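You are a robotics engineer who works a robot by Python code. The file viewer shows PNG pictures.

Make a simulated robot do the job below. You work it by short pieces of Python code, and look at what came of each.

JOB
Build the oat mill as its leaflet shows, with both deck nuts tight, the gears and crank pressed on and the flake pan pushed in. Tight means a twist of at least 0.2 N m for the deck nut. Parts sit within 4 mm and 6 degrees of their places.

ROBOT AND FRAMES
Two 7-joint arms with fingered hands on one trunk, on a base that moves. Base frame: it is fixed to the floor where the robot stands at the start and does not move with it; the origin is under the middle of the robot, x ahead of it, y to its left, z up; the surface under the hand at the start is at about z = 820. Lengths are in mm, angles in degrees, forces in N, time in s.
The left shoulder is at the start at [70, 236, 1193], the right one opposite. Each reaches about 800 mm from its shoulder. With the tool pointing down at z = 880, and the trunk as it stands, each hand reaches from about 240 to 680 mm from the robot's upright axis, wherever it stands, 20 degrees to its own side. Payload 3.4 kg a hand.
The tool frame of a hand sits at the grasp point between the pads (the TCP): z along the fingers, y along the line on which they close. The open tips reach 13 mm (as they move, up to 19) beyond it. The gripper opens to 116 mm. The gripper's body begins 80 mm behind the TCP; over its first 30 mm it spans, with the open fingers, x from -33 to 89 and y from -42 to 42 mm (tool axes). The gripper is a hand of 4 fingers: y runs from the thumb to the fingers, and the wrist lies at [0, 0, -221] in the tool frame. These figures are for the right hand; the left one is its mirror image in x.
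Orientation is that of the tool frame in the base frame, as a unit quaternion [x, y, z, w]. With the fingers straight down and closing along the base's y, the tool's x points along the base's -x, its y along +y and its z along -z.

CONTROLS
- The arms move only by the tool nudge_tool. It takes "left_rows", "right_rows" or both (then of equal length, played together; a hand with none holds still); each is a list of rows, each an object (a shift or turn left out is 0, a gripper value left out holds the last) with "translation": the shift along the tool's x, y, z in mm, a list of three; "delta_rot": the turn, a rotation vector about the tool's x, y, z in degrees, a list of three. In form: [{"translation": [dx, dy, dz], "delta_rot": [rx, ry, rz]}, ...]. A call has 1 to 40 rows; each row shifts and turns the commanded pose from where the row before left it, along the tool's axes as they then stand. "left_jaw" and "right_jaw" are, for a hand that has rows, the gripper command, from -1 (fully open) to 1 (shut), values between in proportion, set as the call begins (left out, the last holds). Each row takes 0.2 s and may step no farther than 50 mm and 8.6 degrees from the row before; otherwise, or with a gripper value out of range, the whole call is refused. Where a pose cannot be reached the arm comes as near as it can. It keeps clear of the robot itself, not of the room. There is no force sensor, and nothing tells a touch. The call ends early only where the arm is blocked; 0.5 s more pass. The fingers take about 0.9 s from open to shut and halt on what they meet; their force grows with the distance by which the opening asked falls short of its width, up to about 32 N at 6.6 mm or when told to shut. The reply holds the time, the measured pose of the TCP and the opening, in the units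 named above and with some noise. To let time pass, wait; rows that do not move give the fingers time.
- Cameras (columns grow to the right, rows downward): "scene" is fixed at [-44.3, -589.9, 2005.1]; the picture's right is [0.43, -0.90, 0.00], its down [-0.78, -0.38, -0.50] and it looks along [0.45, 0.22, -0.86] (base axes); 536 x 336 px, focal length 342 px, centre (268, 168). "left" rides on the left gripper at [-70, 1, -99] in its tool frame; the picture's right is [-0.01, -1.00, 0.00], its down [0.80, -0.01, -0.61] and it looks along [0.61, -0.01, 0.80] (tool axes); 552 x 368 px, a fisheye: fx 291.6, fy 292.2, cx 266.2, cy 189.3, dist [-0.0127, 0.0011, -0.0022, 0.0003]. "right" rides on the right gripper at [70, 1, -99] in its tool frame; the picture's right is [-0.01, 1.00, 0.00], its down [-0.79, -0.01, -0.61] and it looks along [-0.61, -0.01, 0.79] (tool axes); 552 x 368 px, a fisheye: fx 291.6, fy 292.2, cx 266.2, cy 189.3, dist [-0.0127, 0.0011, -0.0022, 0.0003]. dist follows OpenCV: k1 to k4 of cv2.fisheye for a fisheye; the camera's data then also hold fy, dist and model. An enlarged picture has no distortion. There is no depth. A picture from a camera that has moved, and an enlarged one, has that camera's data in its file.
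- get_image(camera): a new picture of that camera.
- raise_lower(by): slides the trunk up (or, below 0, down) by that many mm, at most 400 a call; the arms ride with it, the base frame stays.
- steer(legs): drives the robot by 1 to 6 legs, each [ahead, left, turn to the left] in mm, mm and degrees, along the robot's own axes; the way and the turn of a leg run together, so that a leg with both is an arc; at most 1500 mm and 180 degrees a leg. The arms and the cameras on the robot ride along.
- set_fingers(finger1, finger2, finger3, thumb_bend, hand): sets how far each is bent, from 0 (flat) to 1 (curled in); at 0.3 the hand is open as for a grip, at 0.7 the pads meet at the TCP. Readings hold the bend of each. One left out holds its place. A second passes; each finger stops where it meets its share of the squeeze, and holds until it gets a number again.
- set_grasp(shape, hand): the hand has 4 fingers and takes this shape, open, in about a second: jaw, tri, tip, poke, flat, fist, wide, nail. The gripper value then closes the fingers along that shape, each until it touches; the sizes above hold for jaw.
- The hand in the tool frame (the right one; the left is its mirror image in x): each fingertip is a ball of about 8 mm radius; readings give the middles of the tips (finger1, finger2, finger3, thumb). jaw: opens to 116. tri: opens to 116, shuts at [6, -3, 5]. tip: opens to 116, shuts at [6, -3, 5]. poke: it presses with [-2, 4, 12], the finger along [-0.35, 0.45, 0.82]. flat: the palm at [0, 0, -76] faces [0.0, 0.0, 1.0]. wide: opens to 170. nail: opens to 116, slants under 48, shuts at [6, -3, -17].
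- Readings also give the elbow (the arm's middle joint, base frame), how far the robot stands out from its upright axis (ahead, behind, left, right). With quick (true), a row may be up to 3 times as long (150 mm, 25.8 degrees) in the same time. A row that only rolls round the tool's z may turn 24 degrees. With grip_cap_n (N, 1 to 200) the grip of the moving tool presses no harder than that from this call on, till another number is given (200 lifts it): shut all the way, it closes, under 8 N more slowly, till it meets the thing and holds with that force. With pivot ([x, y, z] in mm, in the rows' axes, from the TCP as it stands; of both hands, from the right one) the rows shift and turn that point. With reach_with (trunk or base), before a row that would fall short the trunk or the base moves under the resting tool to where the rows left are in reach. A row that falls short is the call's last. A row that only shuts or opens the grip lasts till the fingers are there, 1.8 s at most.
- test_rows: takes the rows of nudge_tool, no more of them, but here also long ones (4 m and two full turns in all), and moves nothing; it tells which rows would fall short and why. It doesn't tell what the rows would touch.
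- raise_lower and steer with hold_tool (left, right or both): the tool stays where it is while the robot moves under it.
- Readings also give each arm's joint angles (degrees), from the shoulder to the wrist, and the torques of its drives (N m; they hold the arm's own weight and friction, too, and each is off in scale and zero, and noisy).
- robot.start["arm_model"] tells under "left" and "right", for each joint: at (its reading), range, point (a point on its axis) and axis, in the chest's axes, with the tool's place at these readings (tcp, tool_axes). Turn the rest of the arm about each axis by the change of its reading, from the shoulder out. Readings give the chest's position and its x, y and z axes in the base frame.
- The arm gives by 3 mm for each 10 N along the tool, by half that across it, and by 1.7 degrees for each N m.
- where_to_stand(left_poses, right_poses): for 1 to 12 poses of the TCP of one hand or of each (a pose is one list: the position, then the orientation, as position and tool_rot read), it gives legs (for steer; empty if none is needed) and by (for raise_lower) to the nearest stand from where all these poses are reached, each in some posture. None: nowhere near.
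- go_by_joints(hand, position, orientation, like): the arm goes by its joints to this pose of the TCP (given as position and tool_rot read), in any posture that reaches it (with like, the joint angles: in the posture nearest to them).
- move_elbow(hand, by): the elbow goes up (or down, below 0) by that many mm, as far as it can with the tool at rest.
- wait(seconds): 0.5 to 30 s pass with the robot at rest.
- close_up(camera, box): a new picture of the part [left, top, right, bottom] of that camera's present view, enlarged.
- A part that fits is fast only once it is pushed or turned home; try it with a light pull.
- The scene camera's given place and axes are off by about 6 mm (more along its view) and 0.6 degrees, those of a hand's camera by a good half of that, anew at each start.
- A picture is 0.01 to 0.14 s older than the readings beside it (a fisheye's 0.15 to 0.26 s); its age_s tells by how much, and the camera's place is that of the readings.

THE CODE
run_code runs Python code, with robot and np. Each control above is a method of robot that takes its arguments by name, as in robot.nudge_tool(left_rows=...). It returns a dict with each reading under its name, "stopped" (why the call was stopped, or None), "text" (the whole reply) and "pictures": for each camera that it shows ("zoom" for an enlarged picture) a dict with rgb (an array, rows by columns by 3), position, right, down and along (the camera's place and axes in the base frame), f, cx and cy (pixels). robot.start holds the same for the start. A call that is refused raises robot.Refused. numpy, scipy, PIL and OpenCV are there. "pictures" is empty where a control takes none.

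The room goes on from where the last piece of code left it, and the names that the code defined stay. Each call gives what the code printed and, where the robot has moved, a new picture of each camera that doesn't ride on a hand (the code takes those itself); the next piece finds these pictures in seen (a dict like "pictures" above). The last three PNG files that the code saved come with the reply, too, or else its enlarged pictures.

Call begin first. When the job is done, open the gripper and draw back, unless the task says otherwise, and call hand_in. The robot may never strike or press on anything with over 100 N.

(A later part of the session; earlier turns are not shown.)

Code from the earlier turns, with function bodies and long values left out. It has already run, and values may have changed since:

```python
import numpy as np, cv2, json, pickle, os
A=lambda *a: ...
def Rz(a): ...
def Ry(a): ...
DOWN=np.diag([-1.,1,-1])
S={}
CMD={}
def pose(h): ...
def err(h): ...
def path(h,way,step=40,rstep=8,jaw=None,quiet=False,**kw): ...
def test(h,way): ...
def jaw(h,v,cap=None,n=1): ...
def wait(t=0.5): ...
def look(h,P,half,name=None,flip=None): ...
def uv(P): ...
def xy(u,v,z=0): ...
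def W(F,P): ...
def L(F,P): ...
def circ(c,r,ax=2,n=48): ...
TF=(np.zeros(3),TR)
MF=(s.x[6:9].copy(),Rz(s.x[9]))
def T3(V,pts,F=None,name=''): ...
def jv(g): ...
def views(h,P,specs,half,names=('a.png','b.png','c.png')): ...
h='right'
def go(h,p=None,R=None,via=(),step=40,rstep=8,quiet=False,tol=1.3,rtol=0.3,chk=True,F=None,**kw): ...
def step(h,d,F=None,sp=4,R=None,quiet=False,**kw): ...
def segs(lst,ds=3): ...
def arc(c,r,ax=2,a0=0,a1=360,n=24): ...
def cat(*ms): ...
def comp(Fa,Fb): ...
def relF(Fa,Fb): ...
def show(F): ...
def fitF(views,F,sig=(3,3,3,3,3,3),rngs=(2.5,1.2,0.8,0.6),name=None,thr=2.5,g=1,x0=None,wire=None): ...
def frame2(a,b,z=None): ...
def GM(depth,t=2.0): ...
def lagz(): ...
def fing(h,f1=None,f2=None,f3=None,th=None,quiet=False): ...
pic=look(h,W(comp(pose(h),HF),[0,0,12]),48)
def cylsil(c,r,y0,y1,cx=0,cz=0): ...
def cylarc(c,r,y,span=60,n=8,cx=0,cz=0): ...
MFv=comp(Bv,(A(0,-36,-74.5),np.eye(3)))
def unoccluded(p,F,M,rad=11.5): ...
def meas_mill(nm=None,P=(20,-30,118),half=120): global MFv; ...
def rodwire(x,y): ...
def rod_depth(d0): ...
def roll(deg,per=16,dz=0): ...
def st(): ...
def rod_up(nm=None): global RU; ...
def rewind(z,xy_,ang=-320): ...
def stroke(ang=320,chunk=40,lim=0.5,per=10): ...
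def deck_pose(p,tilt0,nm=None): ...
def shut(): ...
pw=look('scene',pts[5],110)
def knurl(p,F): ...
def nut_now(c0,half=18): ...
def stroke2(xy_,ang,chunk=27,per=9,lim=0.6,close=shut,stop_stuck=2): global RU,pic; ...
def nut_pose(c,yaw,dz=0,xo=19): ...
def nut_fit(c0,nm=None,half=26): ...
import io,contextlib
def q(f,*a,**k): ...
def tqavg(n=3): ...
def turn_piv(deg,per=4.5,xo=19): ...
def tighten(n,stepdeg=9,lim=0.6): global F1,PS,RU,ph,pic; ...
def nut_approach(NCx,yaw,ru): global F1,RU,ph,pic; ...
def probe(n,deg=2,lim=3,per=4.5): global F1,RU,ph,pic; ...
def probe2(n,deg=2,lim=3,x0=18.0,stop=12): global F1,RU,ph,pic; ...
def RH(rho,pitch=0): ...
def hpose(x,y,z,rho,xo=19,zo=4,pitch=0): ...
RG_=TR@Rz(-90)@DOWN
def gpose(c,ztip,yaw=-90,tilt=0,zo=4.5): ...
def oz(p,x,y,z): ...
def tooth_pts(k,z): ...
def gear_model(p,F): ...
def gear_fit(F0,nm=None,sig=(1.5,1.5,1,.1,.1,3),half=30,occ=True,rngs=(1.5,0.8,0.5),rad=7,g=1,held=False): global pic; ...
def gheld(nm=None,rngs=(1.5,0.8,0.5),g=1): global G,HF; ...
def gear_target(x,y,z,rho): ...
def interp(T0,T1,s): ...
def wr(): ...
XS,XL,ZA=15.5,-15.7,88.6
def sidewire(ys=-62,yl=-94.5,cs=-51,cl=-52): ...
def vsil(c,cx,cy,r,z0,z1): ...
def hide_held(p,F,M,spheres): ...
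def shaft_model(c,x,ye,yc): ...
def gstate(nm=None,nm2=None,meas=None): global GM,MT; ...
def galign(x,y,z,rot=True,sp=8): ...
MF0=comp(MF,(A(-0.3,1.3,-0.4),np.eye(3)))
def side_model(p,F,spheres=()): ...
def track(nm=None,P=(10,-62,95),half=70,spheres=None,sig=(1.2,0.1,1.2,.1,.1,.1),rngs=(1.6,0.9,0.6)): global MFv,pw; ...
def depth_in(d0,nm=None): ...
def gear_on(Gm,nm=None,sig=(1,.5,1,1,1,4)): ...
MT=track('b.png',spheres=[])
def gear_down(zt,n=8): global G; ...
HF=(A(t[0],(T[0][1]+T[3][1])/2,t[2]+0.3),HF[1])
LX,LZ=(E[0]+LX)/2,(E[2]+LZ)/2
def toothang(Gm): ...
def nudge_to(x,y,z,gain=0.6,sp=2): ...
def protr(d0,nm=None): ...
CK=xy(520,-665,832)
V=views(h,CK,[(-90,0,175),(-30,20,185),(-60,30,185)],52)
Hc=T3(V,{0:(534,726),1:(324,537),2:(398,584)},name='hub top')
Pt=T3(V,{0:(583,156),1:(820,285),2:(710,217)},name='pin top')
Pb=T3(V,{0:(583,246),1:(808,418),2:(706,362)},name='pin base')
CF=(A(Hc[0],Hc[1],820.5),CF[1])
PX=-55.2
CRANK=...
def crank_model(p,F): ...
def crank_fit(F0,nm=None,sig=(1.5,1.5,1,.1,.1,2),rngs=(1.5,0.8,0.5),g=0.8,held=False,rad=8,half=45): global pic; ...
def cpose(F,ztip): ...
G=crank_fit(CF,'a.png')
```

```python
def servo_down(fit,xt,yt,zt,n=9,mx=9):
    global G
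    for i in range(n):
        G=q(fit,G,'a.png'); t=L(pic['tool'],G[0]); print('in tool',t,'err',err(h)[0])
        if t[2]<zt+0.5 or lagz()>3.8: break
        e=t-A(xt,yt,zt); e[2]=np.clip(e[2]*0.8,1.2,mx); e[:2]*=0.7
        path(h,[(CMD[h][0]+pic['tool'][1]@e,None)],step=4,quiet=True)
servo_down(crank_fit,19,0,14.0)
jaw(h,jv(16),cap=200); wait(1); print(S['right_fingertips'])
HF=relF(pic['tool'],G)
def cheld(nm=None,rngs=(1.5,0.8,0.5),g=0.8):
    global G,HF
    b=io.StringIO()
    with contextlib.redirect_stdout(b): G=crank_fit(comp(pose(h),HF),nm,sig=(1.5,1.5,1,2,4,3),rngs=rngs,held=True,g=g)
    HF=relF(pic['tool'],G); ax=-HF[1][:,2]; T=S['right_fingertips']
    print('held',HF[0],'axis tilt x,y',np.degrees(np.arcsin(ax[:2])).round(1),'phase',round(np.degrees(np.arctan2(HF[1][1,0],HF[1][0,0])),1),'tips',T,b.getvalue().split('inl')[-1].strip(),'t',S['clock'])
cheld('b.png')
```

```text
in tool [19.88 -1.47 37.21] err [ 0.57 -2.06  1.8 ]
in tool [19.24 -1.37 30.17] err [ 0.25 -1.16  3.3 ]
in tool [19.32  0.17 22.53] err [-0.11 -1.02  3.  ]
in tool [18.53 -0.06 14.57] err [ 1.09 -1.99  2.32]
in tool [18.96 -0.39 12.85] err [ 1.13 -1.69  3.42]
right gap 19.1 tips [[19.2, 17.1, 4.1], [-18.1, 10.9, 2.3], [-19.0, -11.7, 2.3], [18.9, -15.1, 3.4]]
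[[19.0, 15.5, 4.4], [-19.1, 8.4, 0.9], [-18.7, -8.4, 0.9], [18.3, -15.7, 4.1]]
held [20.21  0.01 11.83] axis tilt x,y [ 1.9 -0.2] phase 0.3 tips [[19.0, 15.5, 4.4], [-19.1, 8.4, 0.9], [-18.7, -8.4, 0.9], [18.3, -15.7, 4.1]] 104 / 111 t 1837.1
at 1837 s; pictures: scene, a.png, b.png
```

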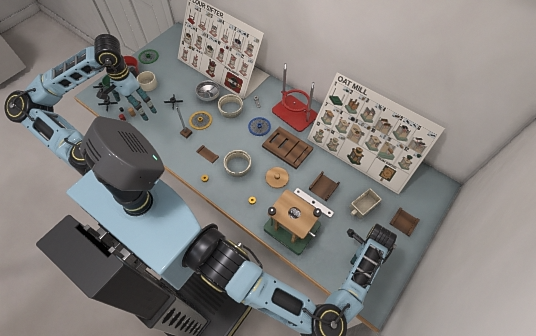

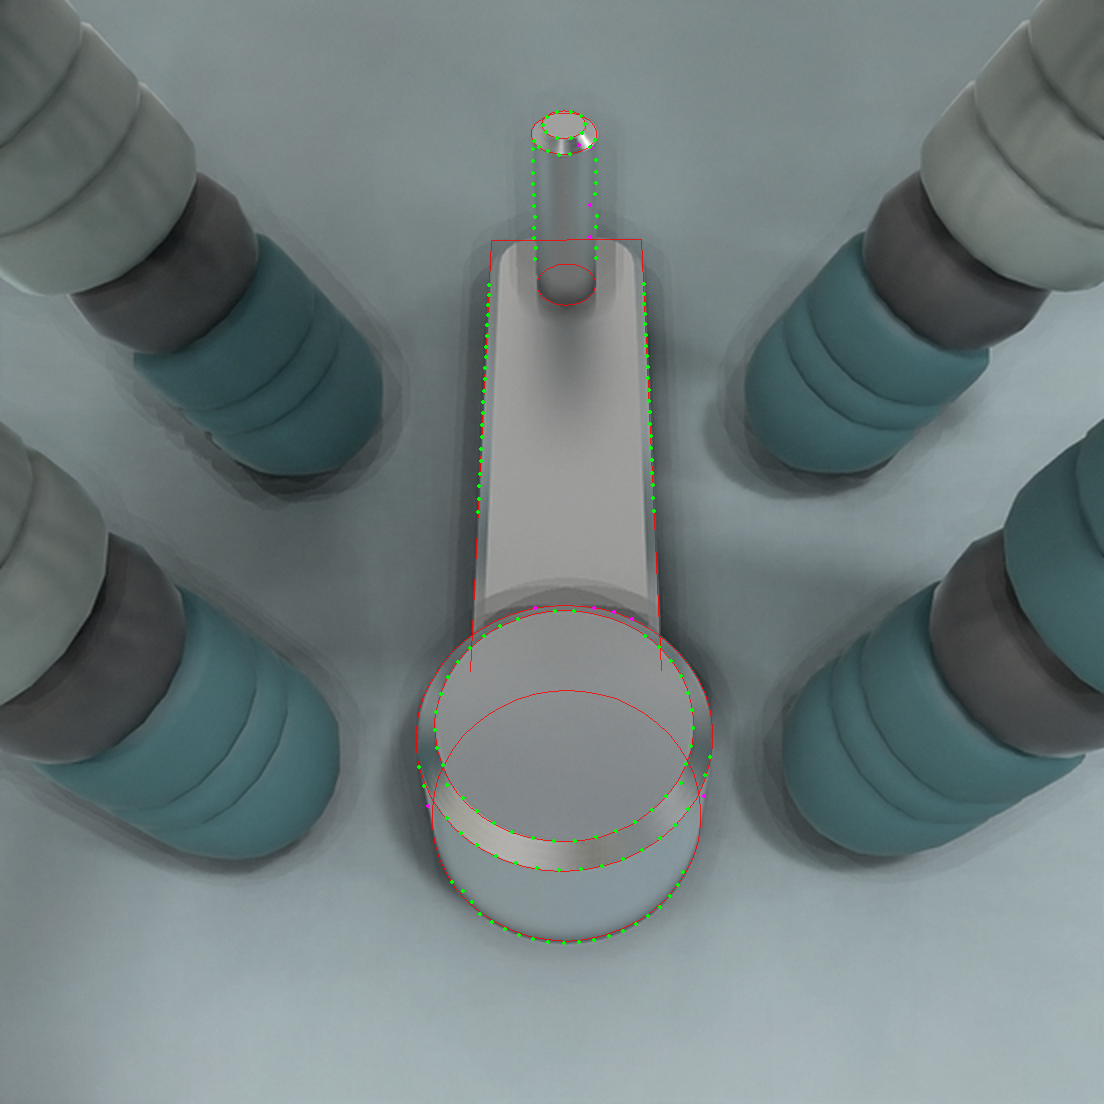

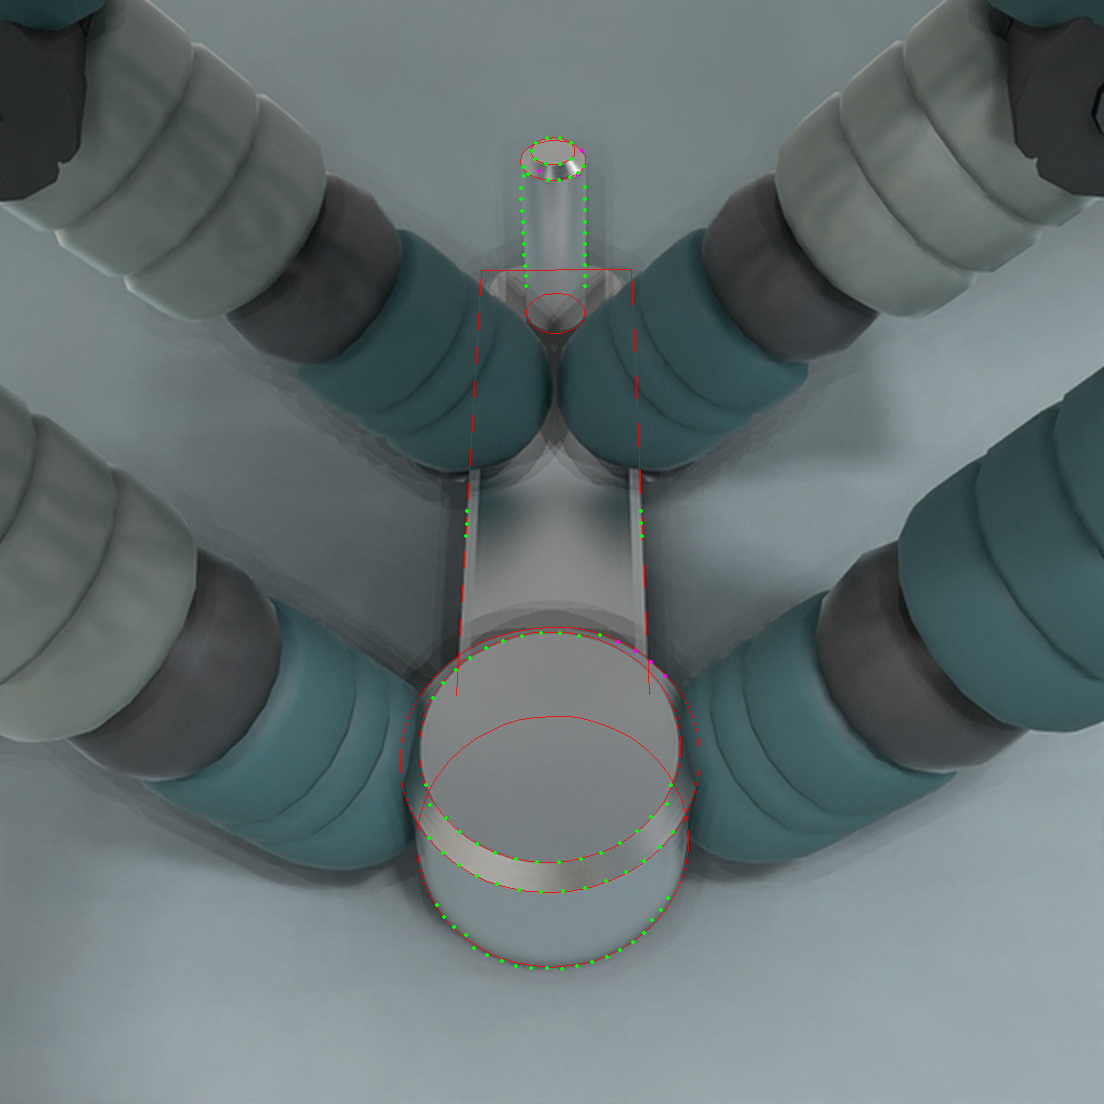

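```python
print(S['right_bend'])
fing(h,f2=0.6,f3=0.6); cheld()
path(h,[(CMD[h][0]+A(0,0,7),None)],step=3,quiet=True); cheld(rngs=(2.5,1.2,0.6)); print(uv(G[0]))
path(h,[(CMD[h][0]+A(0,0,6),None)],step=3,quiet=True); cheld('a.png',rngs=(2.5,1.2,0.6)); print(uv(G[0]))
wait(2); cheld('b.png',rngs=(2.5,1.2,0.6))
```

```text
[0.65, 0.71, 0.71, 0.63]
right bend [0.65, 0.61, 0.61, 0.63] tips [[19.0, 15.5, 4.4], [-19.0, 21.6, 1.3], [-18.9, -21.4, 0.3], [18.3, -15.7, 4.1]] gap 16.9
held [20.28 -0.17 11.3 ] axis tilt x,y [1.  0.3] phase -0.3 tips [[19.0, 15.5, 4.4], [-19.0, 21.6, 1.3], [-18.9, -21.4, 0.3], [18.3, -15.7, 4.1]] 136 / 151 t 1838.1
held [21.16 -0.16 10.98] axis tilt x,y [6.2 0.3] phase -0.3 tips [[19.0, 15.5, 4.4], [-19.8, 22.8, 1.0], [-18.9, -21.4, 0.3], [18.3, -15.7, 4.1]] 150 / 155 t 1839.1
[ 522.23 -639.41  829.25]
held [21.24 -0.12 10.9 ] axis tilt x,y [6.4 0.4] phase -0.2 tips [[19.0, 15.5, 4.4], [-19.8, 22.8, 1.0], [-18.9, -21.4, 0.3], [18.3, -15.7, 4.1]] 151 / 155 t 1839.8
[ 521.67 -638.07  833.83]
held [21.27 -0.14 10.88] axis tilt x,y [6.5 0.4] phase -0.3 tips [[19.0, 15.5, 4.4], [-19.8, 22.8, 1.0], [-18.9, -21.4, 0.3], [18.3, -15.7, 4.1]] 149 / 156 t 1841.8
at 1842 s; pictures: scene, a.png, b.png
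```

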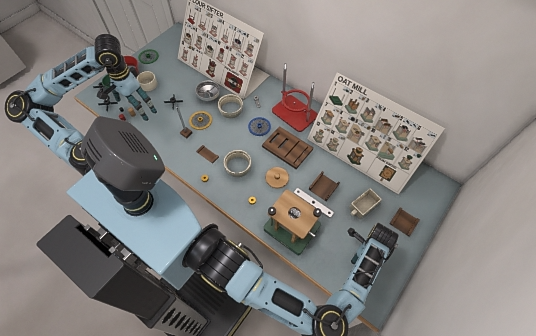

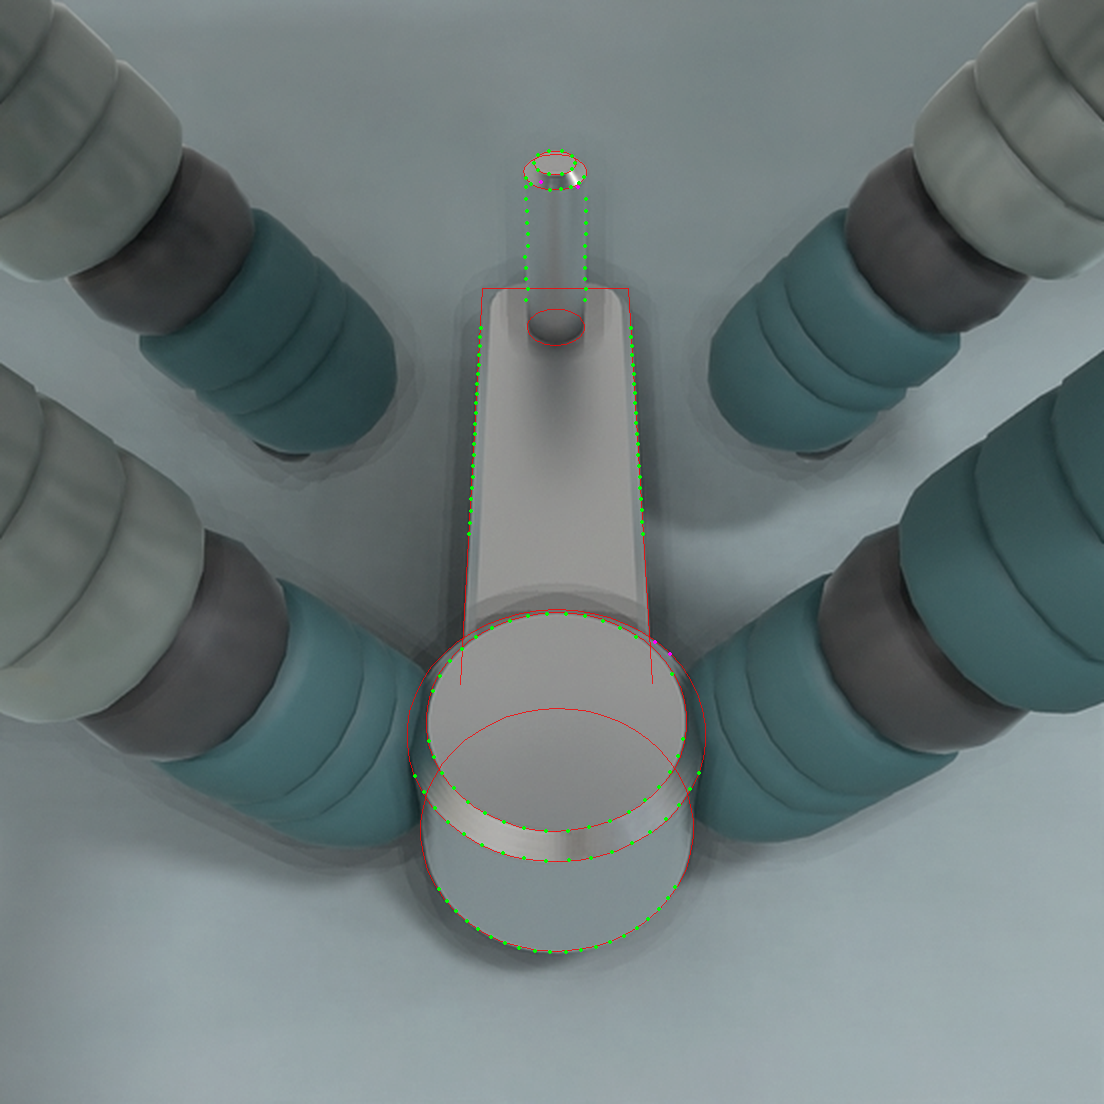

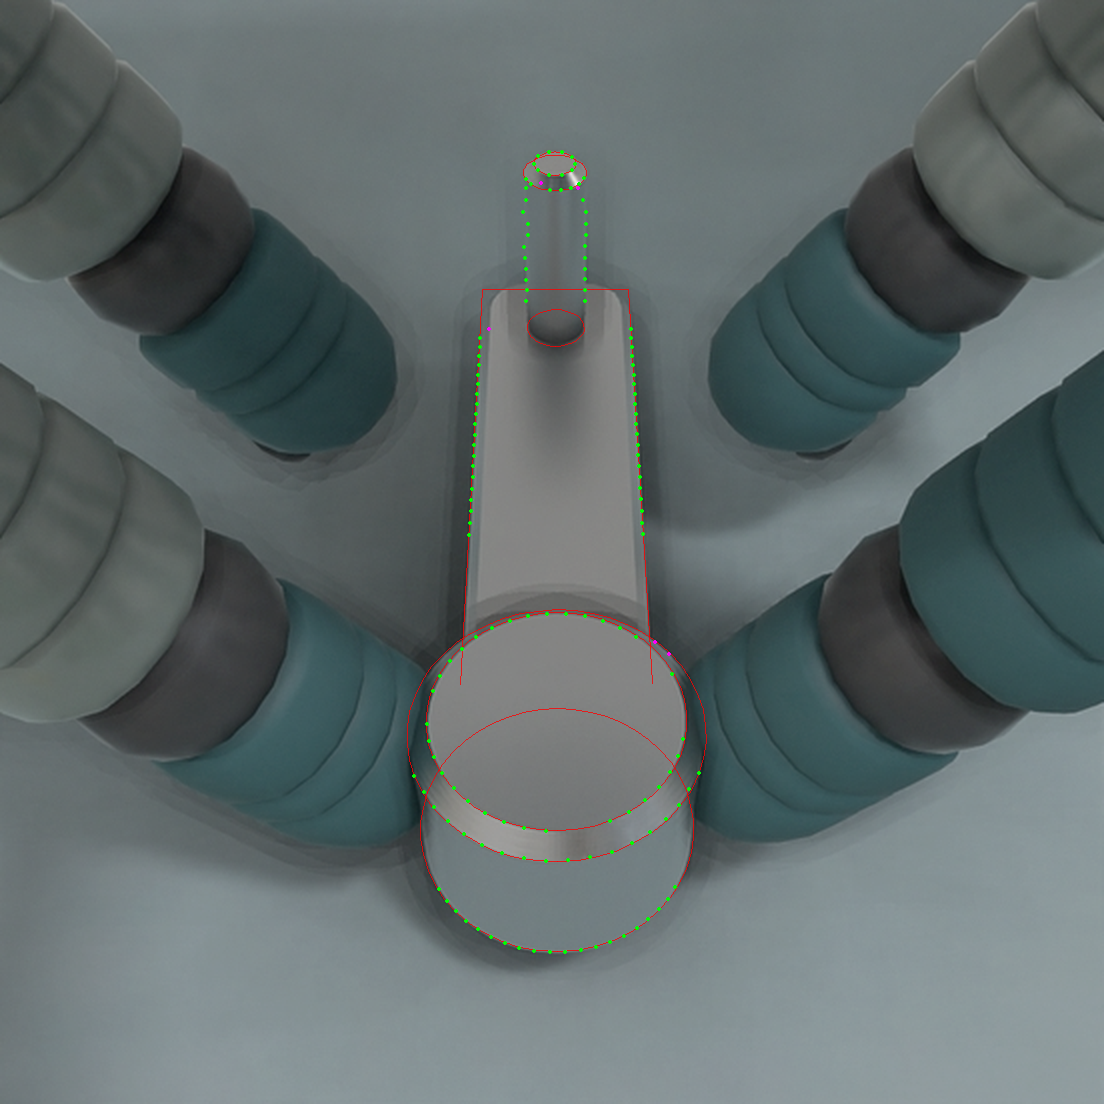

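```python
step(h,A(0,0,90),TF,15)
go(h,xy(475,-550,968),RG_,step=20)
cheld(rngs=(2.5,1.2,0.6))
HFs=HF; HF=(A(20.3,-0.15,11.2),Ry(-4.5)@HF[1] if abs((Ry(-4.5)@HF[1])[0,2])<abs(HF[1][0,2]) else Ry(4.5)@HF[1]); print(HF[1][:,2])
T1=gear_target(LX,-107,LZ-16,0); HF=HFs; T1u=(T1[0]+A(0,0,40),T1[1])
print(test(h,[T1u,T1]))
T0=CMD[h]
for s in (0.35,0.7,1.0):
    go(h,*interp(T0,T1u,s),rstep=5,quiet=True); wr(); cheld('a.png',rngs=(2.5,1.2,0.6))
print(S['right_joint angles'])
```

```text
right at [ 519.51 -659.19  936.  ] err [ 0.39 -0.72  2.02] rot [ 0.09 -0.08  0.03] gap 16.9
right at [ 475.46 -549.15  966.7 ] err [ 0.46  0.85 -1.3 ] rot [-0.09 -0.07 -0.25] gap 16.6 q [  5 101 -14 120  95 -77  28] elb [ 195. -659. 1252.]
held [22.15 -0.18 10.53] axis tilt x,y [9.3 0.3] phase -0.4 tips [[19.0, 15.5, 4.4], [-19.8, 22.8, 1.0], [-18.9, -21.4, 0.3], [18.3, -15.7, 4.1]] 150 / 156 t 1847.8
[-0.08 -0.01 -1.  ]
every row is in reach
right fingertips at the last pose, as now bent (base frame): [[353.0, -599.0, 922.0], [359.0, -606.0, 885.0], [315.0, -598.0, 885.0], [322.0, -593.0, 921.0]]
wrist [ 469.47 -650.21 1150.85] elbow [ 182.91 -660.91 1260.3 ] chest 1206.4
held [22.54 -0.27 10.21] axis tilt x,y [9.4 0.3] phase -0.2 tips [[19.9, 15.1, 4.3], [-19.8, 22.8, 1.0], [-18.9, -21.4, 0.3], [18.3, -15.7, 4.1]] 147 / 153 t 1851.7
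wrist [ 462.04 -718.47 1062.46] elbow [ 194.72 -663.11 1206.  ] chest 1206.4
held [22.44 -0.34 10.42] axis tilt x,y [7.8 0.3] phase -0.5 tips [[19.9, 15.1, 4.3], [-19.8, 22.8, 1.0], [-18.9, -21.4, 0.3], [18.3, -15.7, 4.1]] 149 / 154 t 1855.5
wrist [ 455.86 -740.07  962.68] elbow [ 212.03 -649.31 1122.4 ] chest 1203.8
held [22.24 -0.36 10.6 ] axis tilt x,y [5.6 0.4] phase -0.8 tips [[19.9, 15.1, 4.3], [-19.8, 22.8, 1.0], [-18.9, -21.4, 0.3], [18.3, -15.7, 4.1]] 148 / 155 t 1858.2
[12.4, 75.9, -42.0, 68.2, 165.0, -99.7, -33.8]
at 1858 s; pictures: scene, a.png
```

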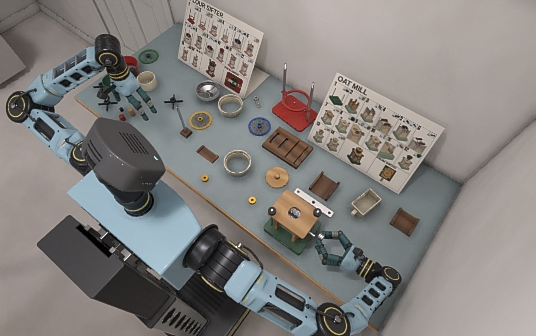

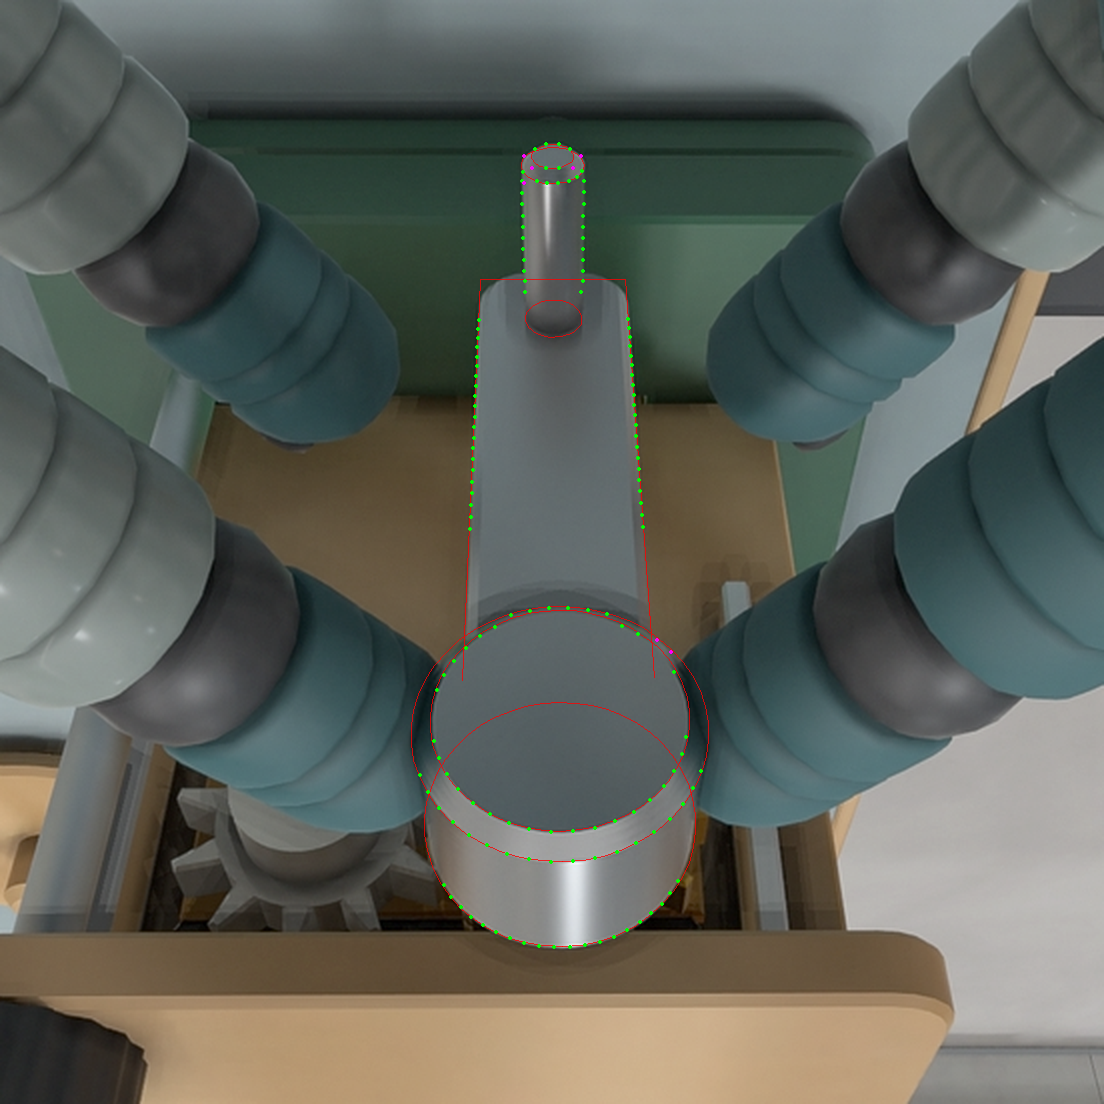

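```python
T1=gear_target(LX,-105,LZ-14,0)
go(h,*T1,step=12); 
def held_spheres(p): 
    F=comp(p['tool'],HF); return [(W(F,[0,0,5]),13.5),(W(F,[0,0,11]),13.5)]+[(W(F,[x,0,3]),10) for x in range(-15,-65,-8)]
def track(nm=None,P=(5,-62,95),half=70,spheres=None,sig=(1.2,0.1,1.2,.1,.1,.1),rngs=(1.6,0.9,0.6)):
    global MFv,pw
    pw=look(h,W(MF,P),half)
    if spheres is None: spheres=held_spheres(pw)
    MFv=fitF([(pw,side_model(pw,MF0,spheres))],MF0,sig=sig,rngs=rngs,name=nm,wire=sidewire(),g=0.6); return relF(pw['tool'],MFv)
gstate('a.png','b.png',meas=cheld)
pv=look(h,W(MF,[-15,-85,88]),24); Fv=comp(pv['tool'],MT); c=L(Fv,pv['position'])
M=hide_held(pv,Fv,cat(arc((XL,-93,ZA),4,1,0,360,30),arc((XL,-94,ZA),3,1,0,360,20),segs(cylsil(c,4,-90,-70,XL,ZA)),cylarc(c,9.05,-65.8,span=100,n=20,cx=XL,cz=ZA)),held_spheres(pv))
Fl=fitF([(pv,M)],Fv,sig=(1.5,.7,1.5,.01,.01,.01),rngs=(1.5,0.9,0.5),thr=1,name='c.png',wire=sidewire(yl=-94,cl=-53)[3:5]+[circ((XL,-65.8,ZA),9.05,1)],g=0.6); E=L(Fv,W(Fl,[XL,-94,ZA])); print('long end',E)
```

```text
right at [ 453.08 -517.92  904.5 ] err [-1.21 -0.1   0.87] rot [ 0.2  -0.03 -0.29] gap 16.3 q [  12   68  -39   61  158 -102  -35] elb [ 222. -635. 1093.]
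part at [ -16.29 -105.72   76.65] axis lean x,z [-0.3  0.1] in tool [22.24 -0.37 10.74] mill seen [ 0.04  1.18 -0.94] err [-1.21 -0.09  0.87]
fit [-0.9   0.66 -0.42 -0.   -0.   -0.  ] sd [0.05 0.46 0.17 0.01 0.01 0.01] inl 76 / 84
long end [-16.6  -93.34  88.18]
at 1862 s; pictures: scene, b.png, a.png, c.png
```

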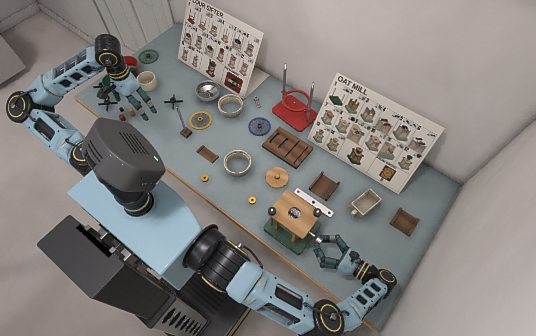

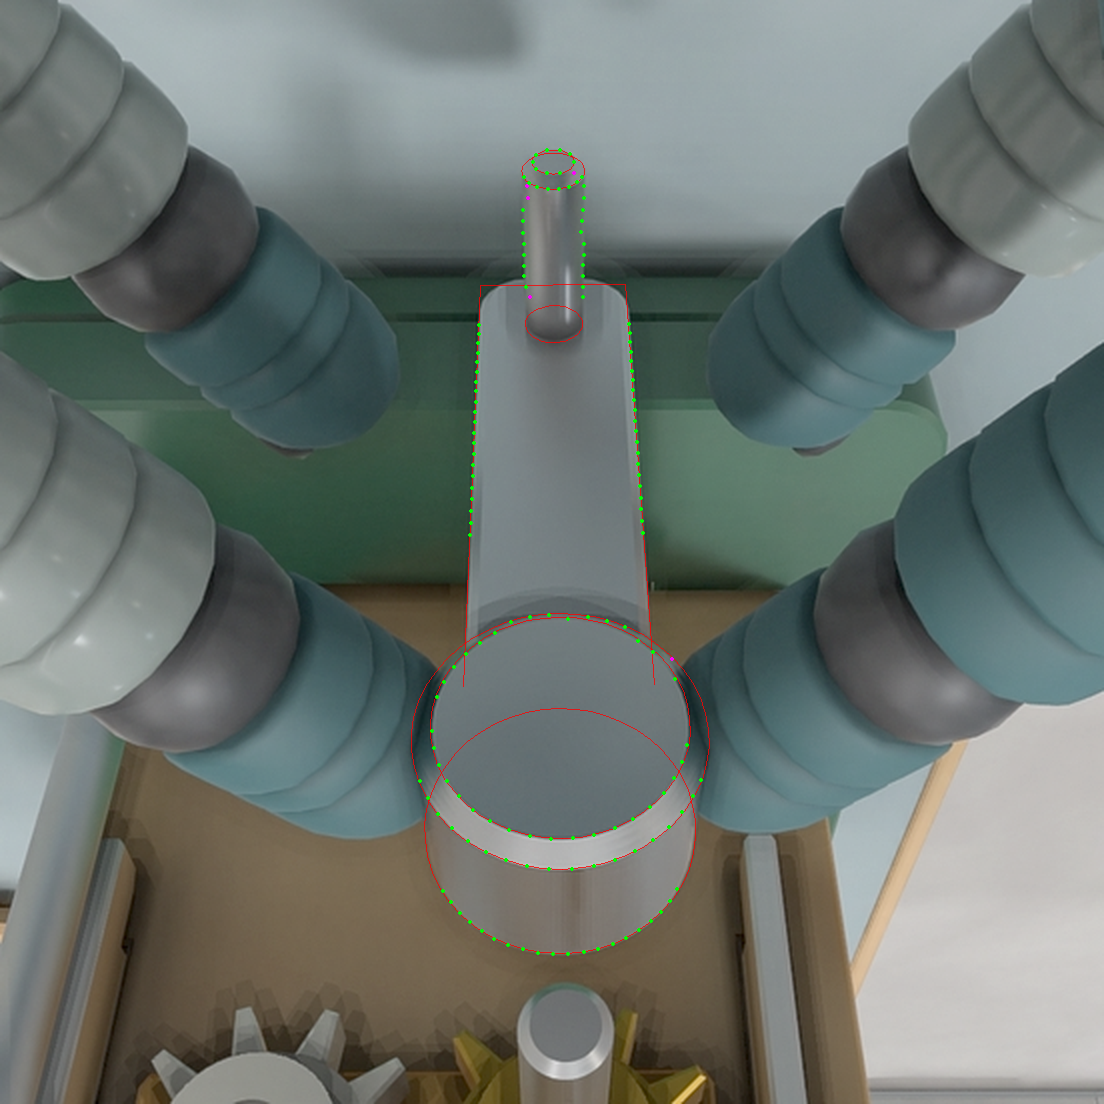

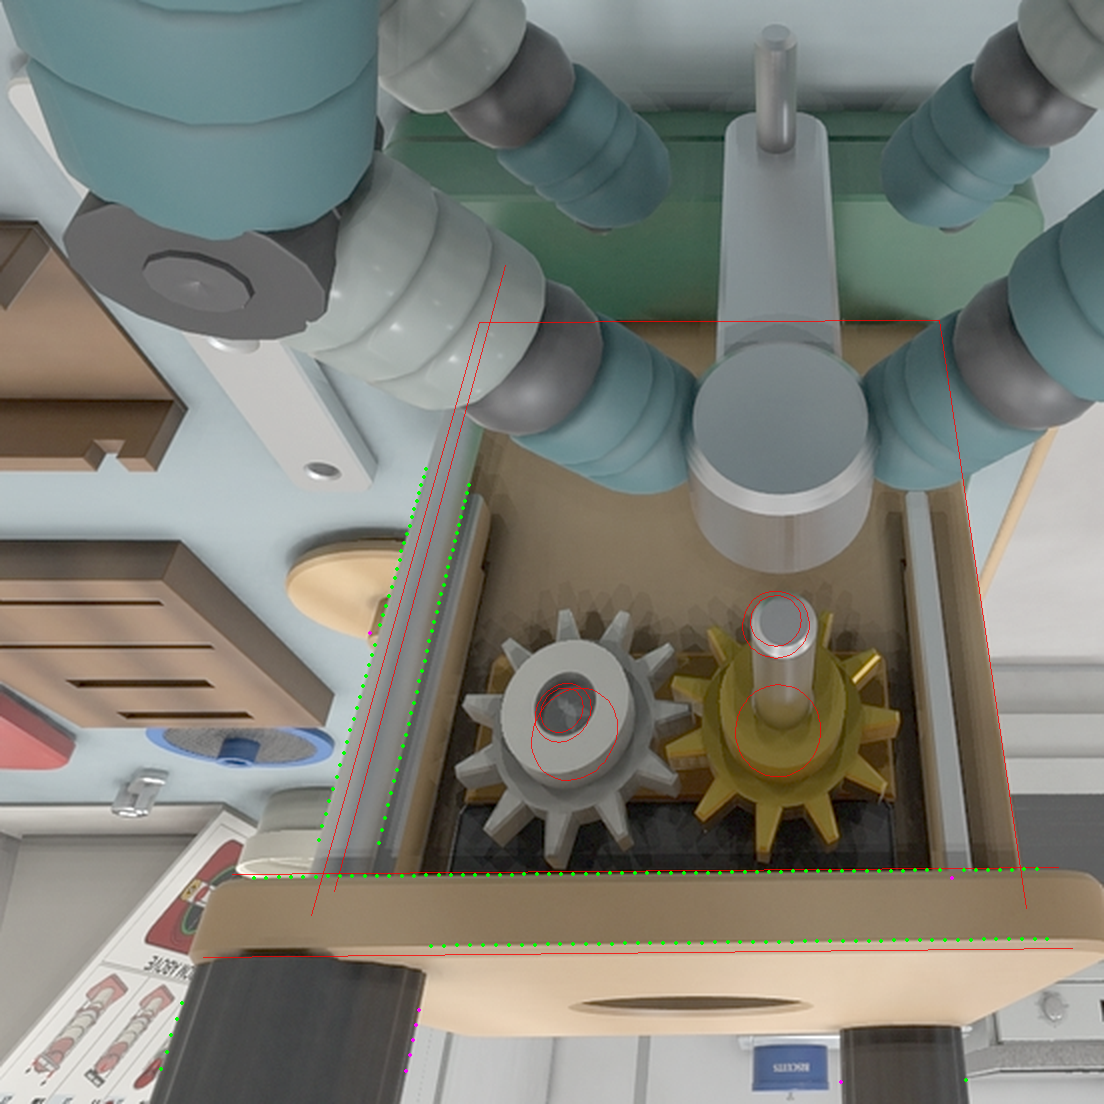

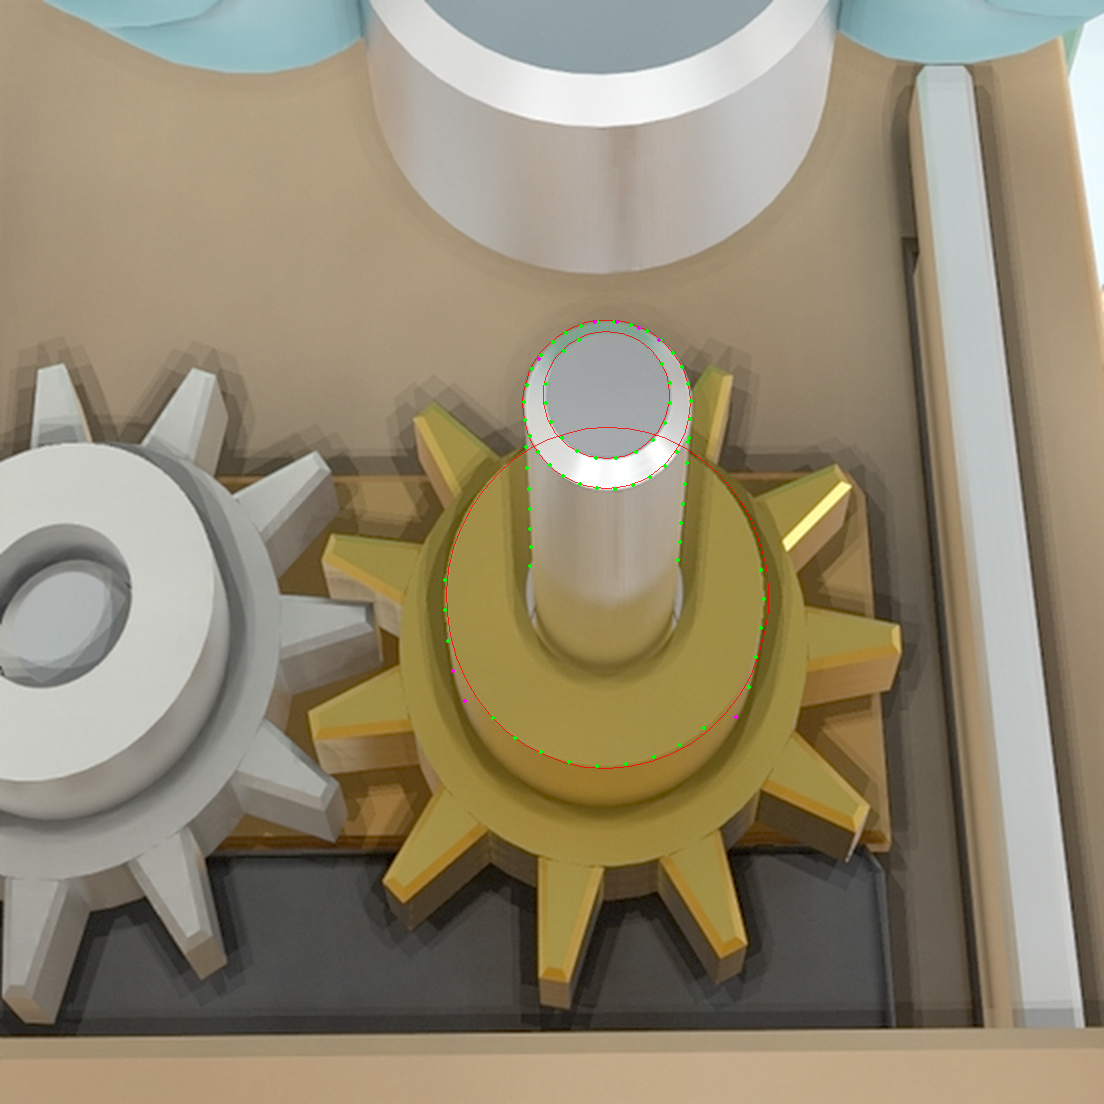

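```python
LX,LZ=-16.55,88.3
galign(LX,-101,LZ,rot=True); gstate(meas=cheld)
for k in range(6):
    nudge_to(LX,-96.5,LZ,0.55); gstate(meas=cheld)
    if np.hypot(GM[0][0]-LX,GM[0][2]-LZ)<0.7: break
if np.hypot(GM[0][0]-LX,GM[0][2]-LZ)<0.7:
    for y in(-93,-90,-87.5):
        nudge_to(LX,y,LZ,0.4); gstate('a.png','b.png',meas=cheld)
        if -(err(h)[0]@MF[1])[1]>2.2: break
```

```text
part at [ -16.64 -101.09   87.67] axis lean x,z [0.5 0.3] in tool [22.29 -0.39 10.63] mill seen [-0.09  1.21 -1.33] err [-1.11  0.15 -0.47]
part at [-16.1  -95.92  87.51] axis lean x,z [0.4 0.3] in tool [22.28 -0.37 10.69] mill seen [-1.68  1.31  0.14] err [-1.9   1.12  1.38]
part at [-17.44 -96.47  88.34] axis lean x,z [0.3 0.3] in tool [22.28 -0.38 10.69] mill seen [ 0.42  1.12 -0.35] err [-0.87  0.84 -0.26]
part at [-17.17 -96.68  88.64] axis lean x,z [0.3 0.3] in tool [22.3  -0.38 10.66] mill seen [ 0.16  1.18 -0.55] err [-1.34  0.77 -0.13]
part at [-16.8  -96.72  88.5 ] axis lean x,z [0.4 0.4] in tool [22.29 -0.38 10.7 ] mill seen [ 1.08  1.16 -0.86] err [-1.25  0.47  0.05]
part at [-16.73 -94.36  88.95] axis lean x,z [ 0.5 -6.4] in tool [23.45 -0.42  9.91] mill seen [-0.02  1.15 -1.13] err [-1.58 -0.13 -0.37]
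part at [-15.81 -89.04  88.87] axis lean x,z [ 0.6 -4.1] in tool [23.23 -0.47 10.15] mill seen [-0.11  1.29 -1.47] err [-0.5  -0.17 -0.21]
part at [-16.28 -88.66  89.17] axis lean x,z [ 0.4 -5.2] in tool [23.46 -0.48  9.96] mill seen [-0.27  1.18 -1.07] err [-0.95 -1.05 -0.88]
at 1867 s; pictures: scene, b.png, a.png
```

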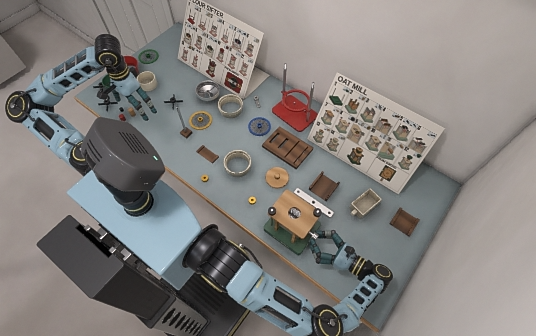

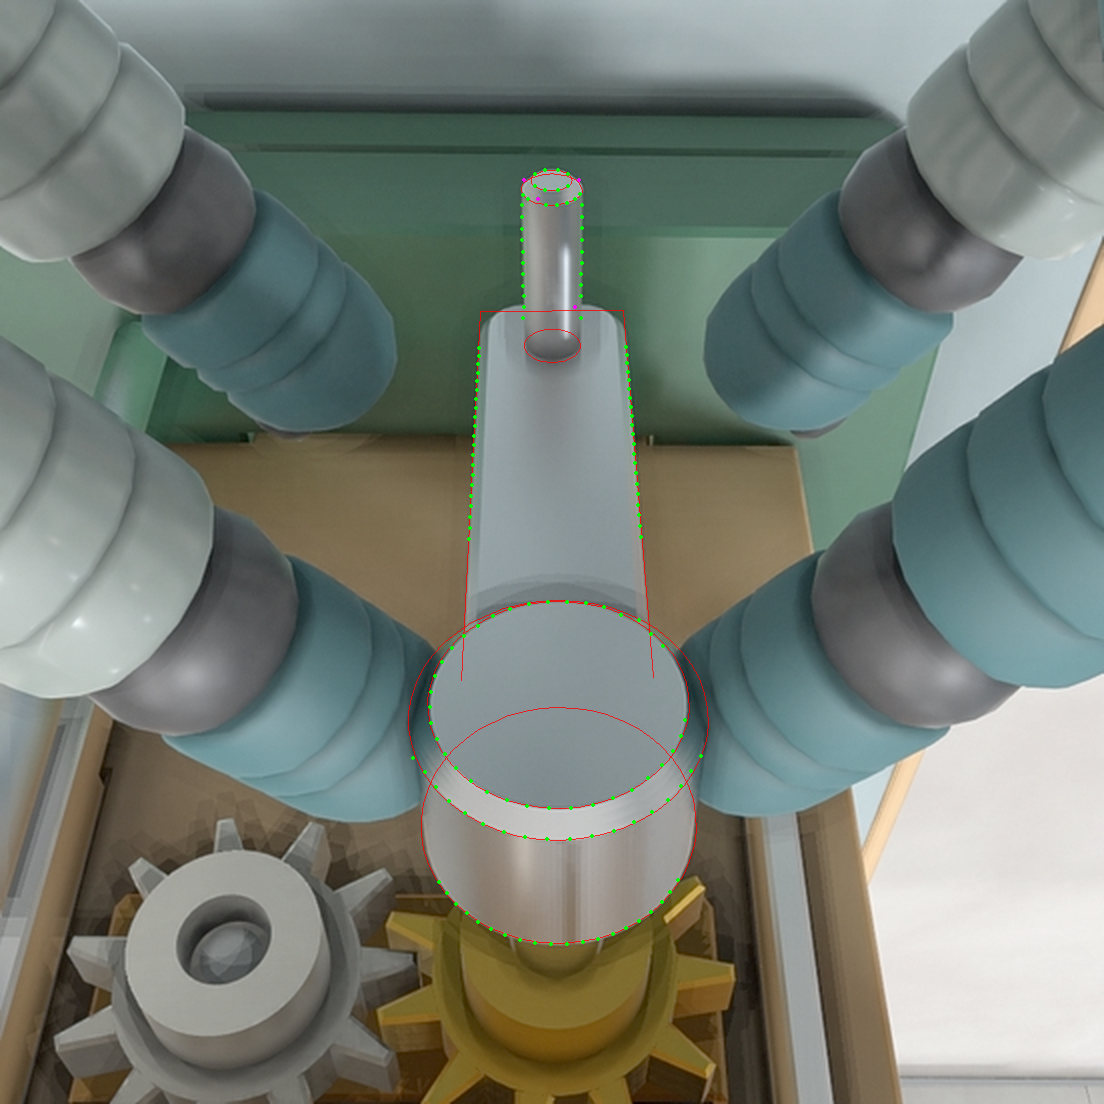

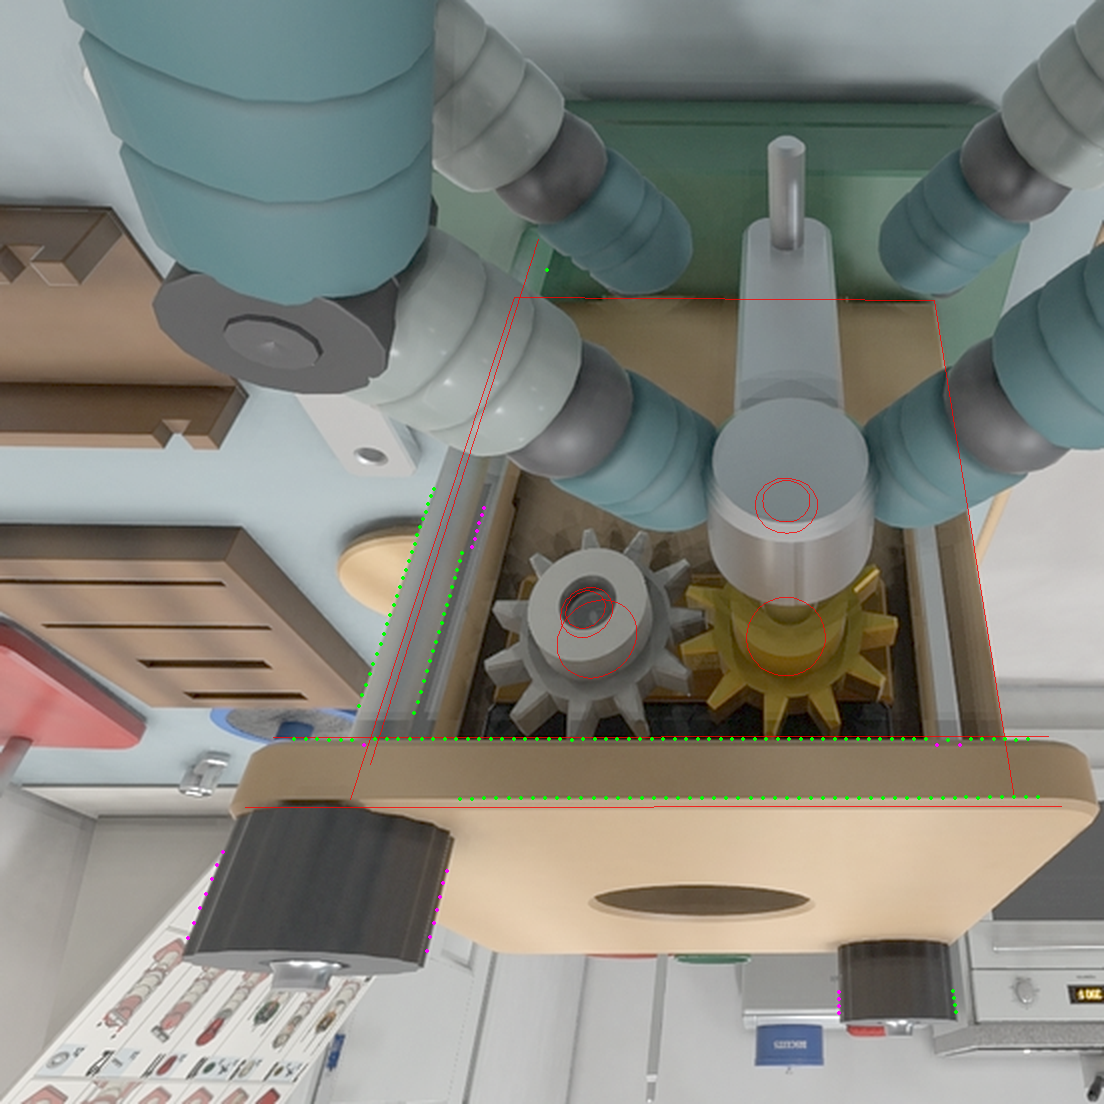

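```python
galign(-16.4,GM[0][1],88.9,rot=True,sp=2); gstate(meas=cheld); print(S['right_joint angles'])
if abs(GM[1][2,2])>0.035: galign(-16.4,GM[0][1],88.9,rot=True,sp=2); gstate(meas=cheld)
for i in range(8):
    path(h,[(CMD[h][0]+MF[1]@A(0,2,0),None)],step=2,quiet=True); wait(0.5)
    gstate('a.png','b.png',meas=cheld); lag=-(err(h)[0]@MF[1])[1]; print('   lag',round(lag,1),'tq',S['right_joint torques'])
    if lag>3.5 or GM[0][1]>-76 or HF[0][2]<8 or HF[0][0]>25: break
```

```text
part at [-16.56 -86.87  89.1 ] axis lean x,z [0.1 0.2] in tool [23.38 -0.41 10.09] mill seen [-0.88  1.21 -0.93] err [-2.25  1.83  0.6 ]
[-0.9, 71.3, -23.9, 73.0, 153.2, -94.0, -29.8]
part at [-16.97 -87.    89.09] axis lean x,z [ 0.  -1.7] in tool [24.   -0.4   9.75] mill seen [-0.22  1.28 -0.58] err [-2.07 -0.03  0.3 ]
   lag 0.0 tq [3.42, 7.73, 4.18, 0.43, 0.36, -0.26, 0.15]
part at [-17.02 -84.51  89.3 ] axis lean x,z [-0. -1.] in tool [23.67 -0.39  9.87] mill seen [-0.42  1.2  -1.24] err [-2.47 -0.58 -0.7 ]
   lag 0.6 tq [3.85, 7.95, 4.5, 0.73, 0.65, -0.51, 0.16]
part at [-16.69 -82.4   89.17] axis lean x,z [-0.1 -0.7] in tool [23.51 -0.35  9.79] mill seen [-0.59  1.17 -0.46] err [-1.74 -1.2   1.3 ]
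   lag 1.2 tq [3.7, 8.14, 4.47, 1.2, 0.72, -0.7, 0.14]
part at [-17.02 -82.98  89.4 ] axis lean x,z [ 0.1 -1.8] in tool [23.77 -0.32  9.14] mill seen [-0.27  1.21 -0.65] err [-1.8 -2.4  0.5]
   lag 2.4 tq [3.33, 7.09, 3.92, 2.16, 0.64, -0.59, 0.15]
part at [-16.34 -82.24  89.4 ] axis lean x,z [-0.5 -1.2] in tool [23.62 -0.26  8.58] mill seen [-0.65  1.24 -0.83] err [-1.54 -2.2  -0.1 ]
   lag 2.2 tq [3.56, 6.93, 3.86, 3.5, 0.75, -0.65, 0.13]
part at [-16.49 -82.61  89.48] axis lean x,z [-0.4 -1. ] in tool [24.08 -0.39  7.11] mill seen [ 0.11  1.24 -0.95] err [-1.41 -2.85 -0.5 ]
   lag 2.8 tq [3.54, 6.62, 3.95, 3.92, 0.88, -0.64, 0.16]
at 1874 s; pictures: scene, b.png, a.png
```

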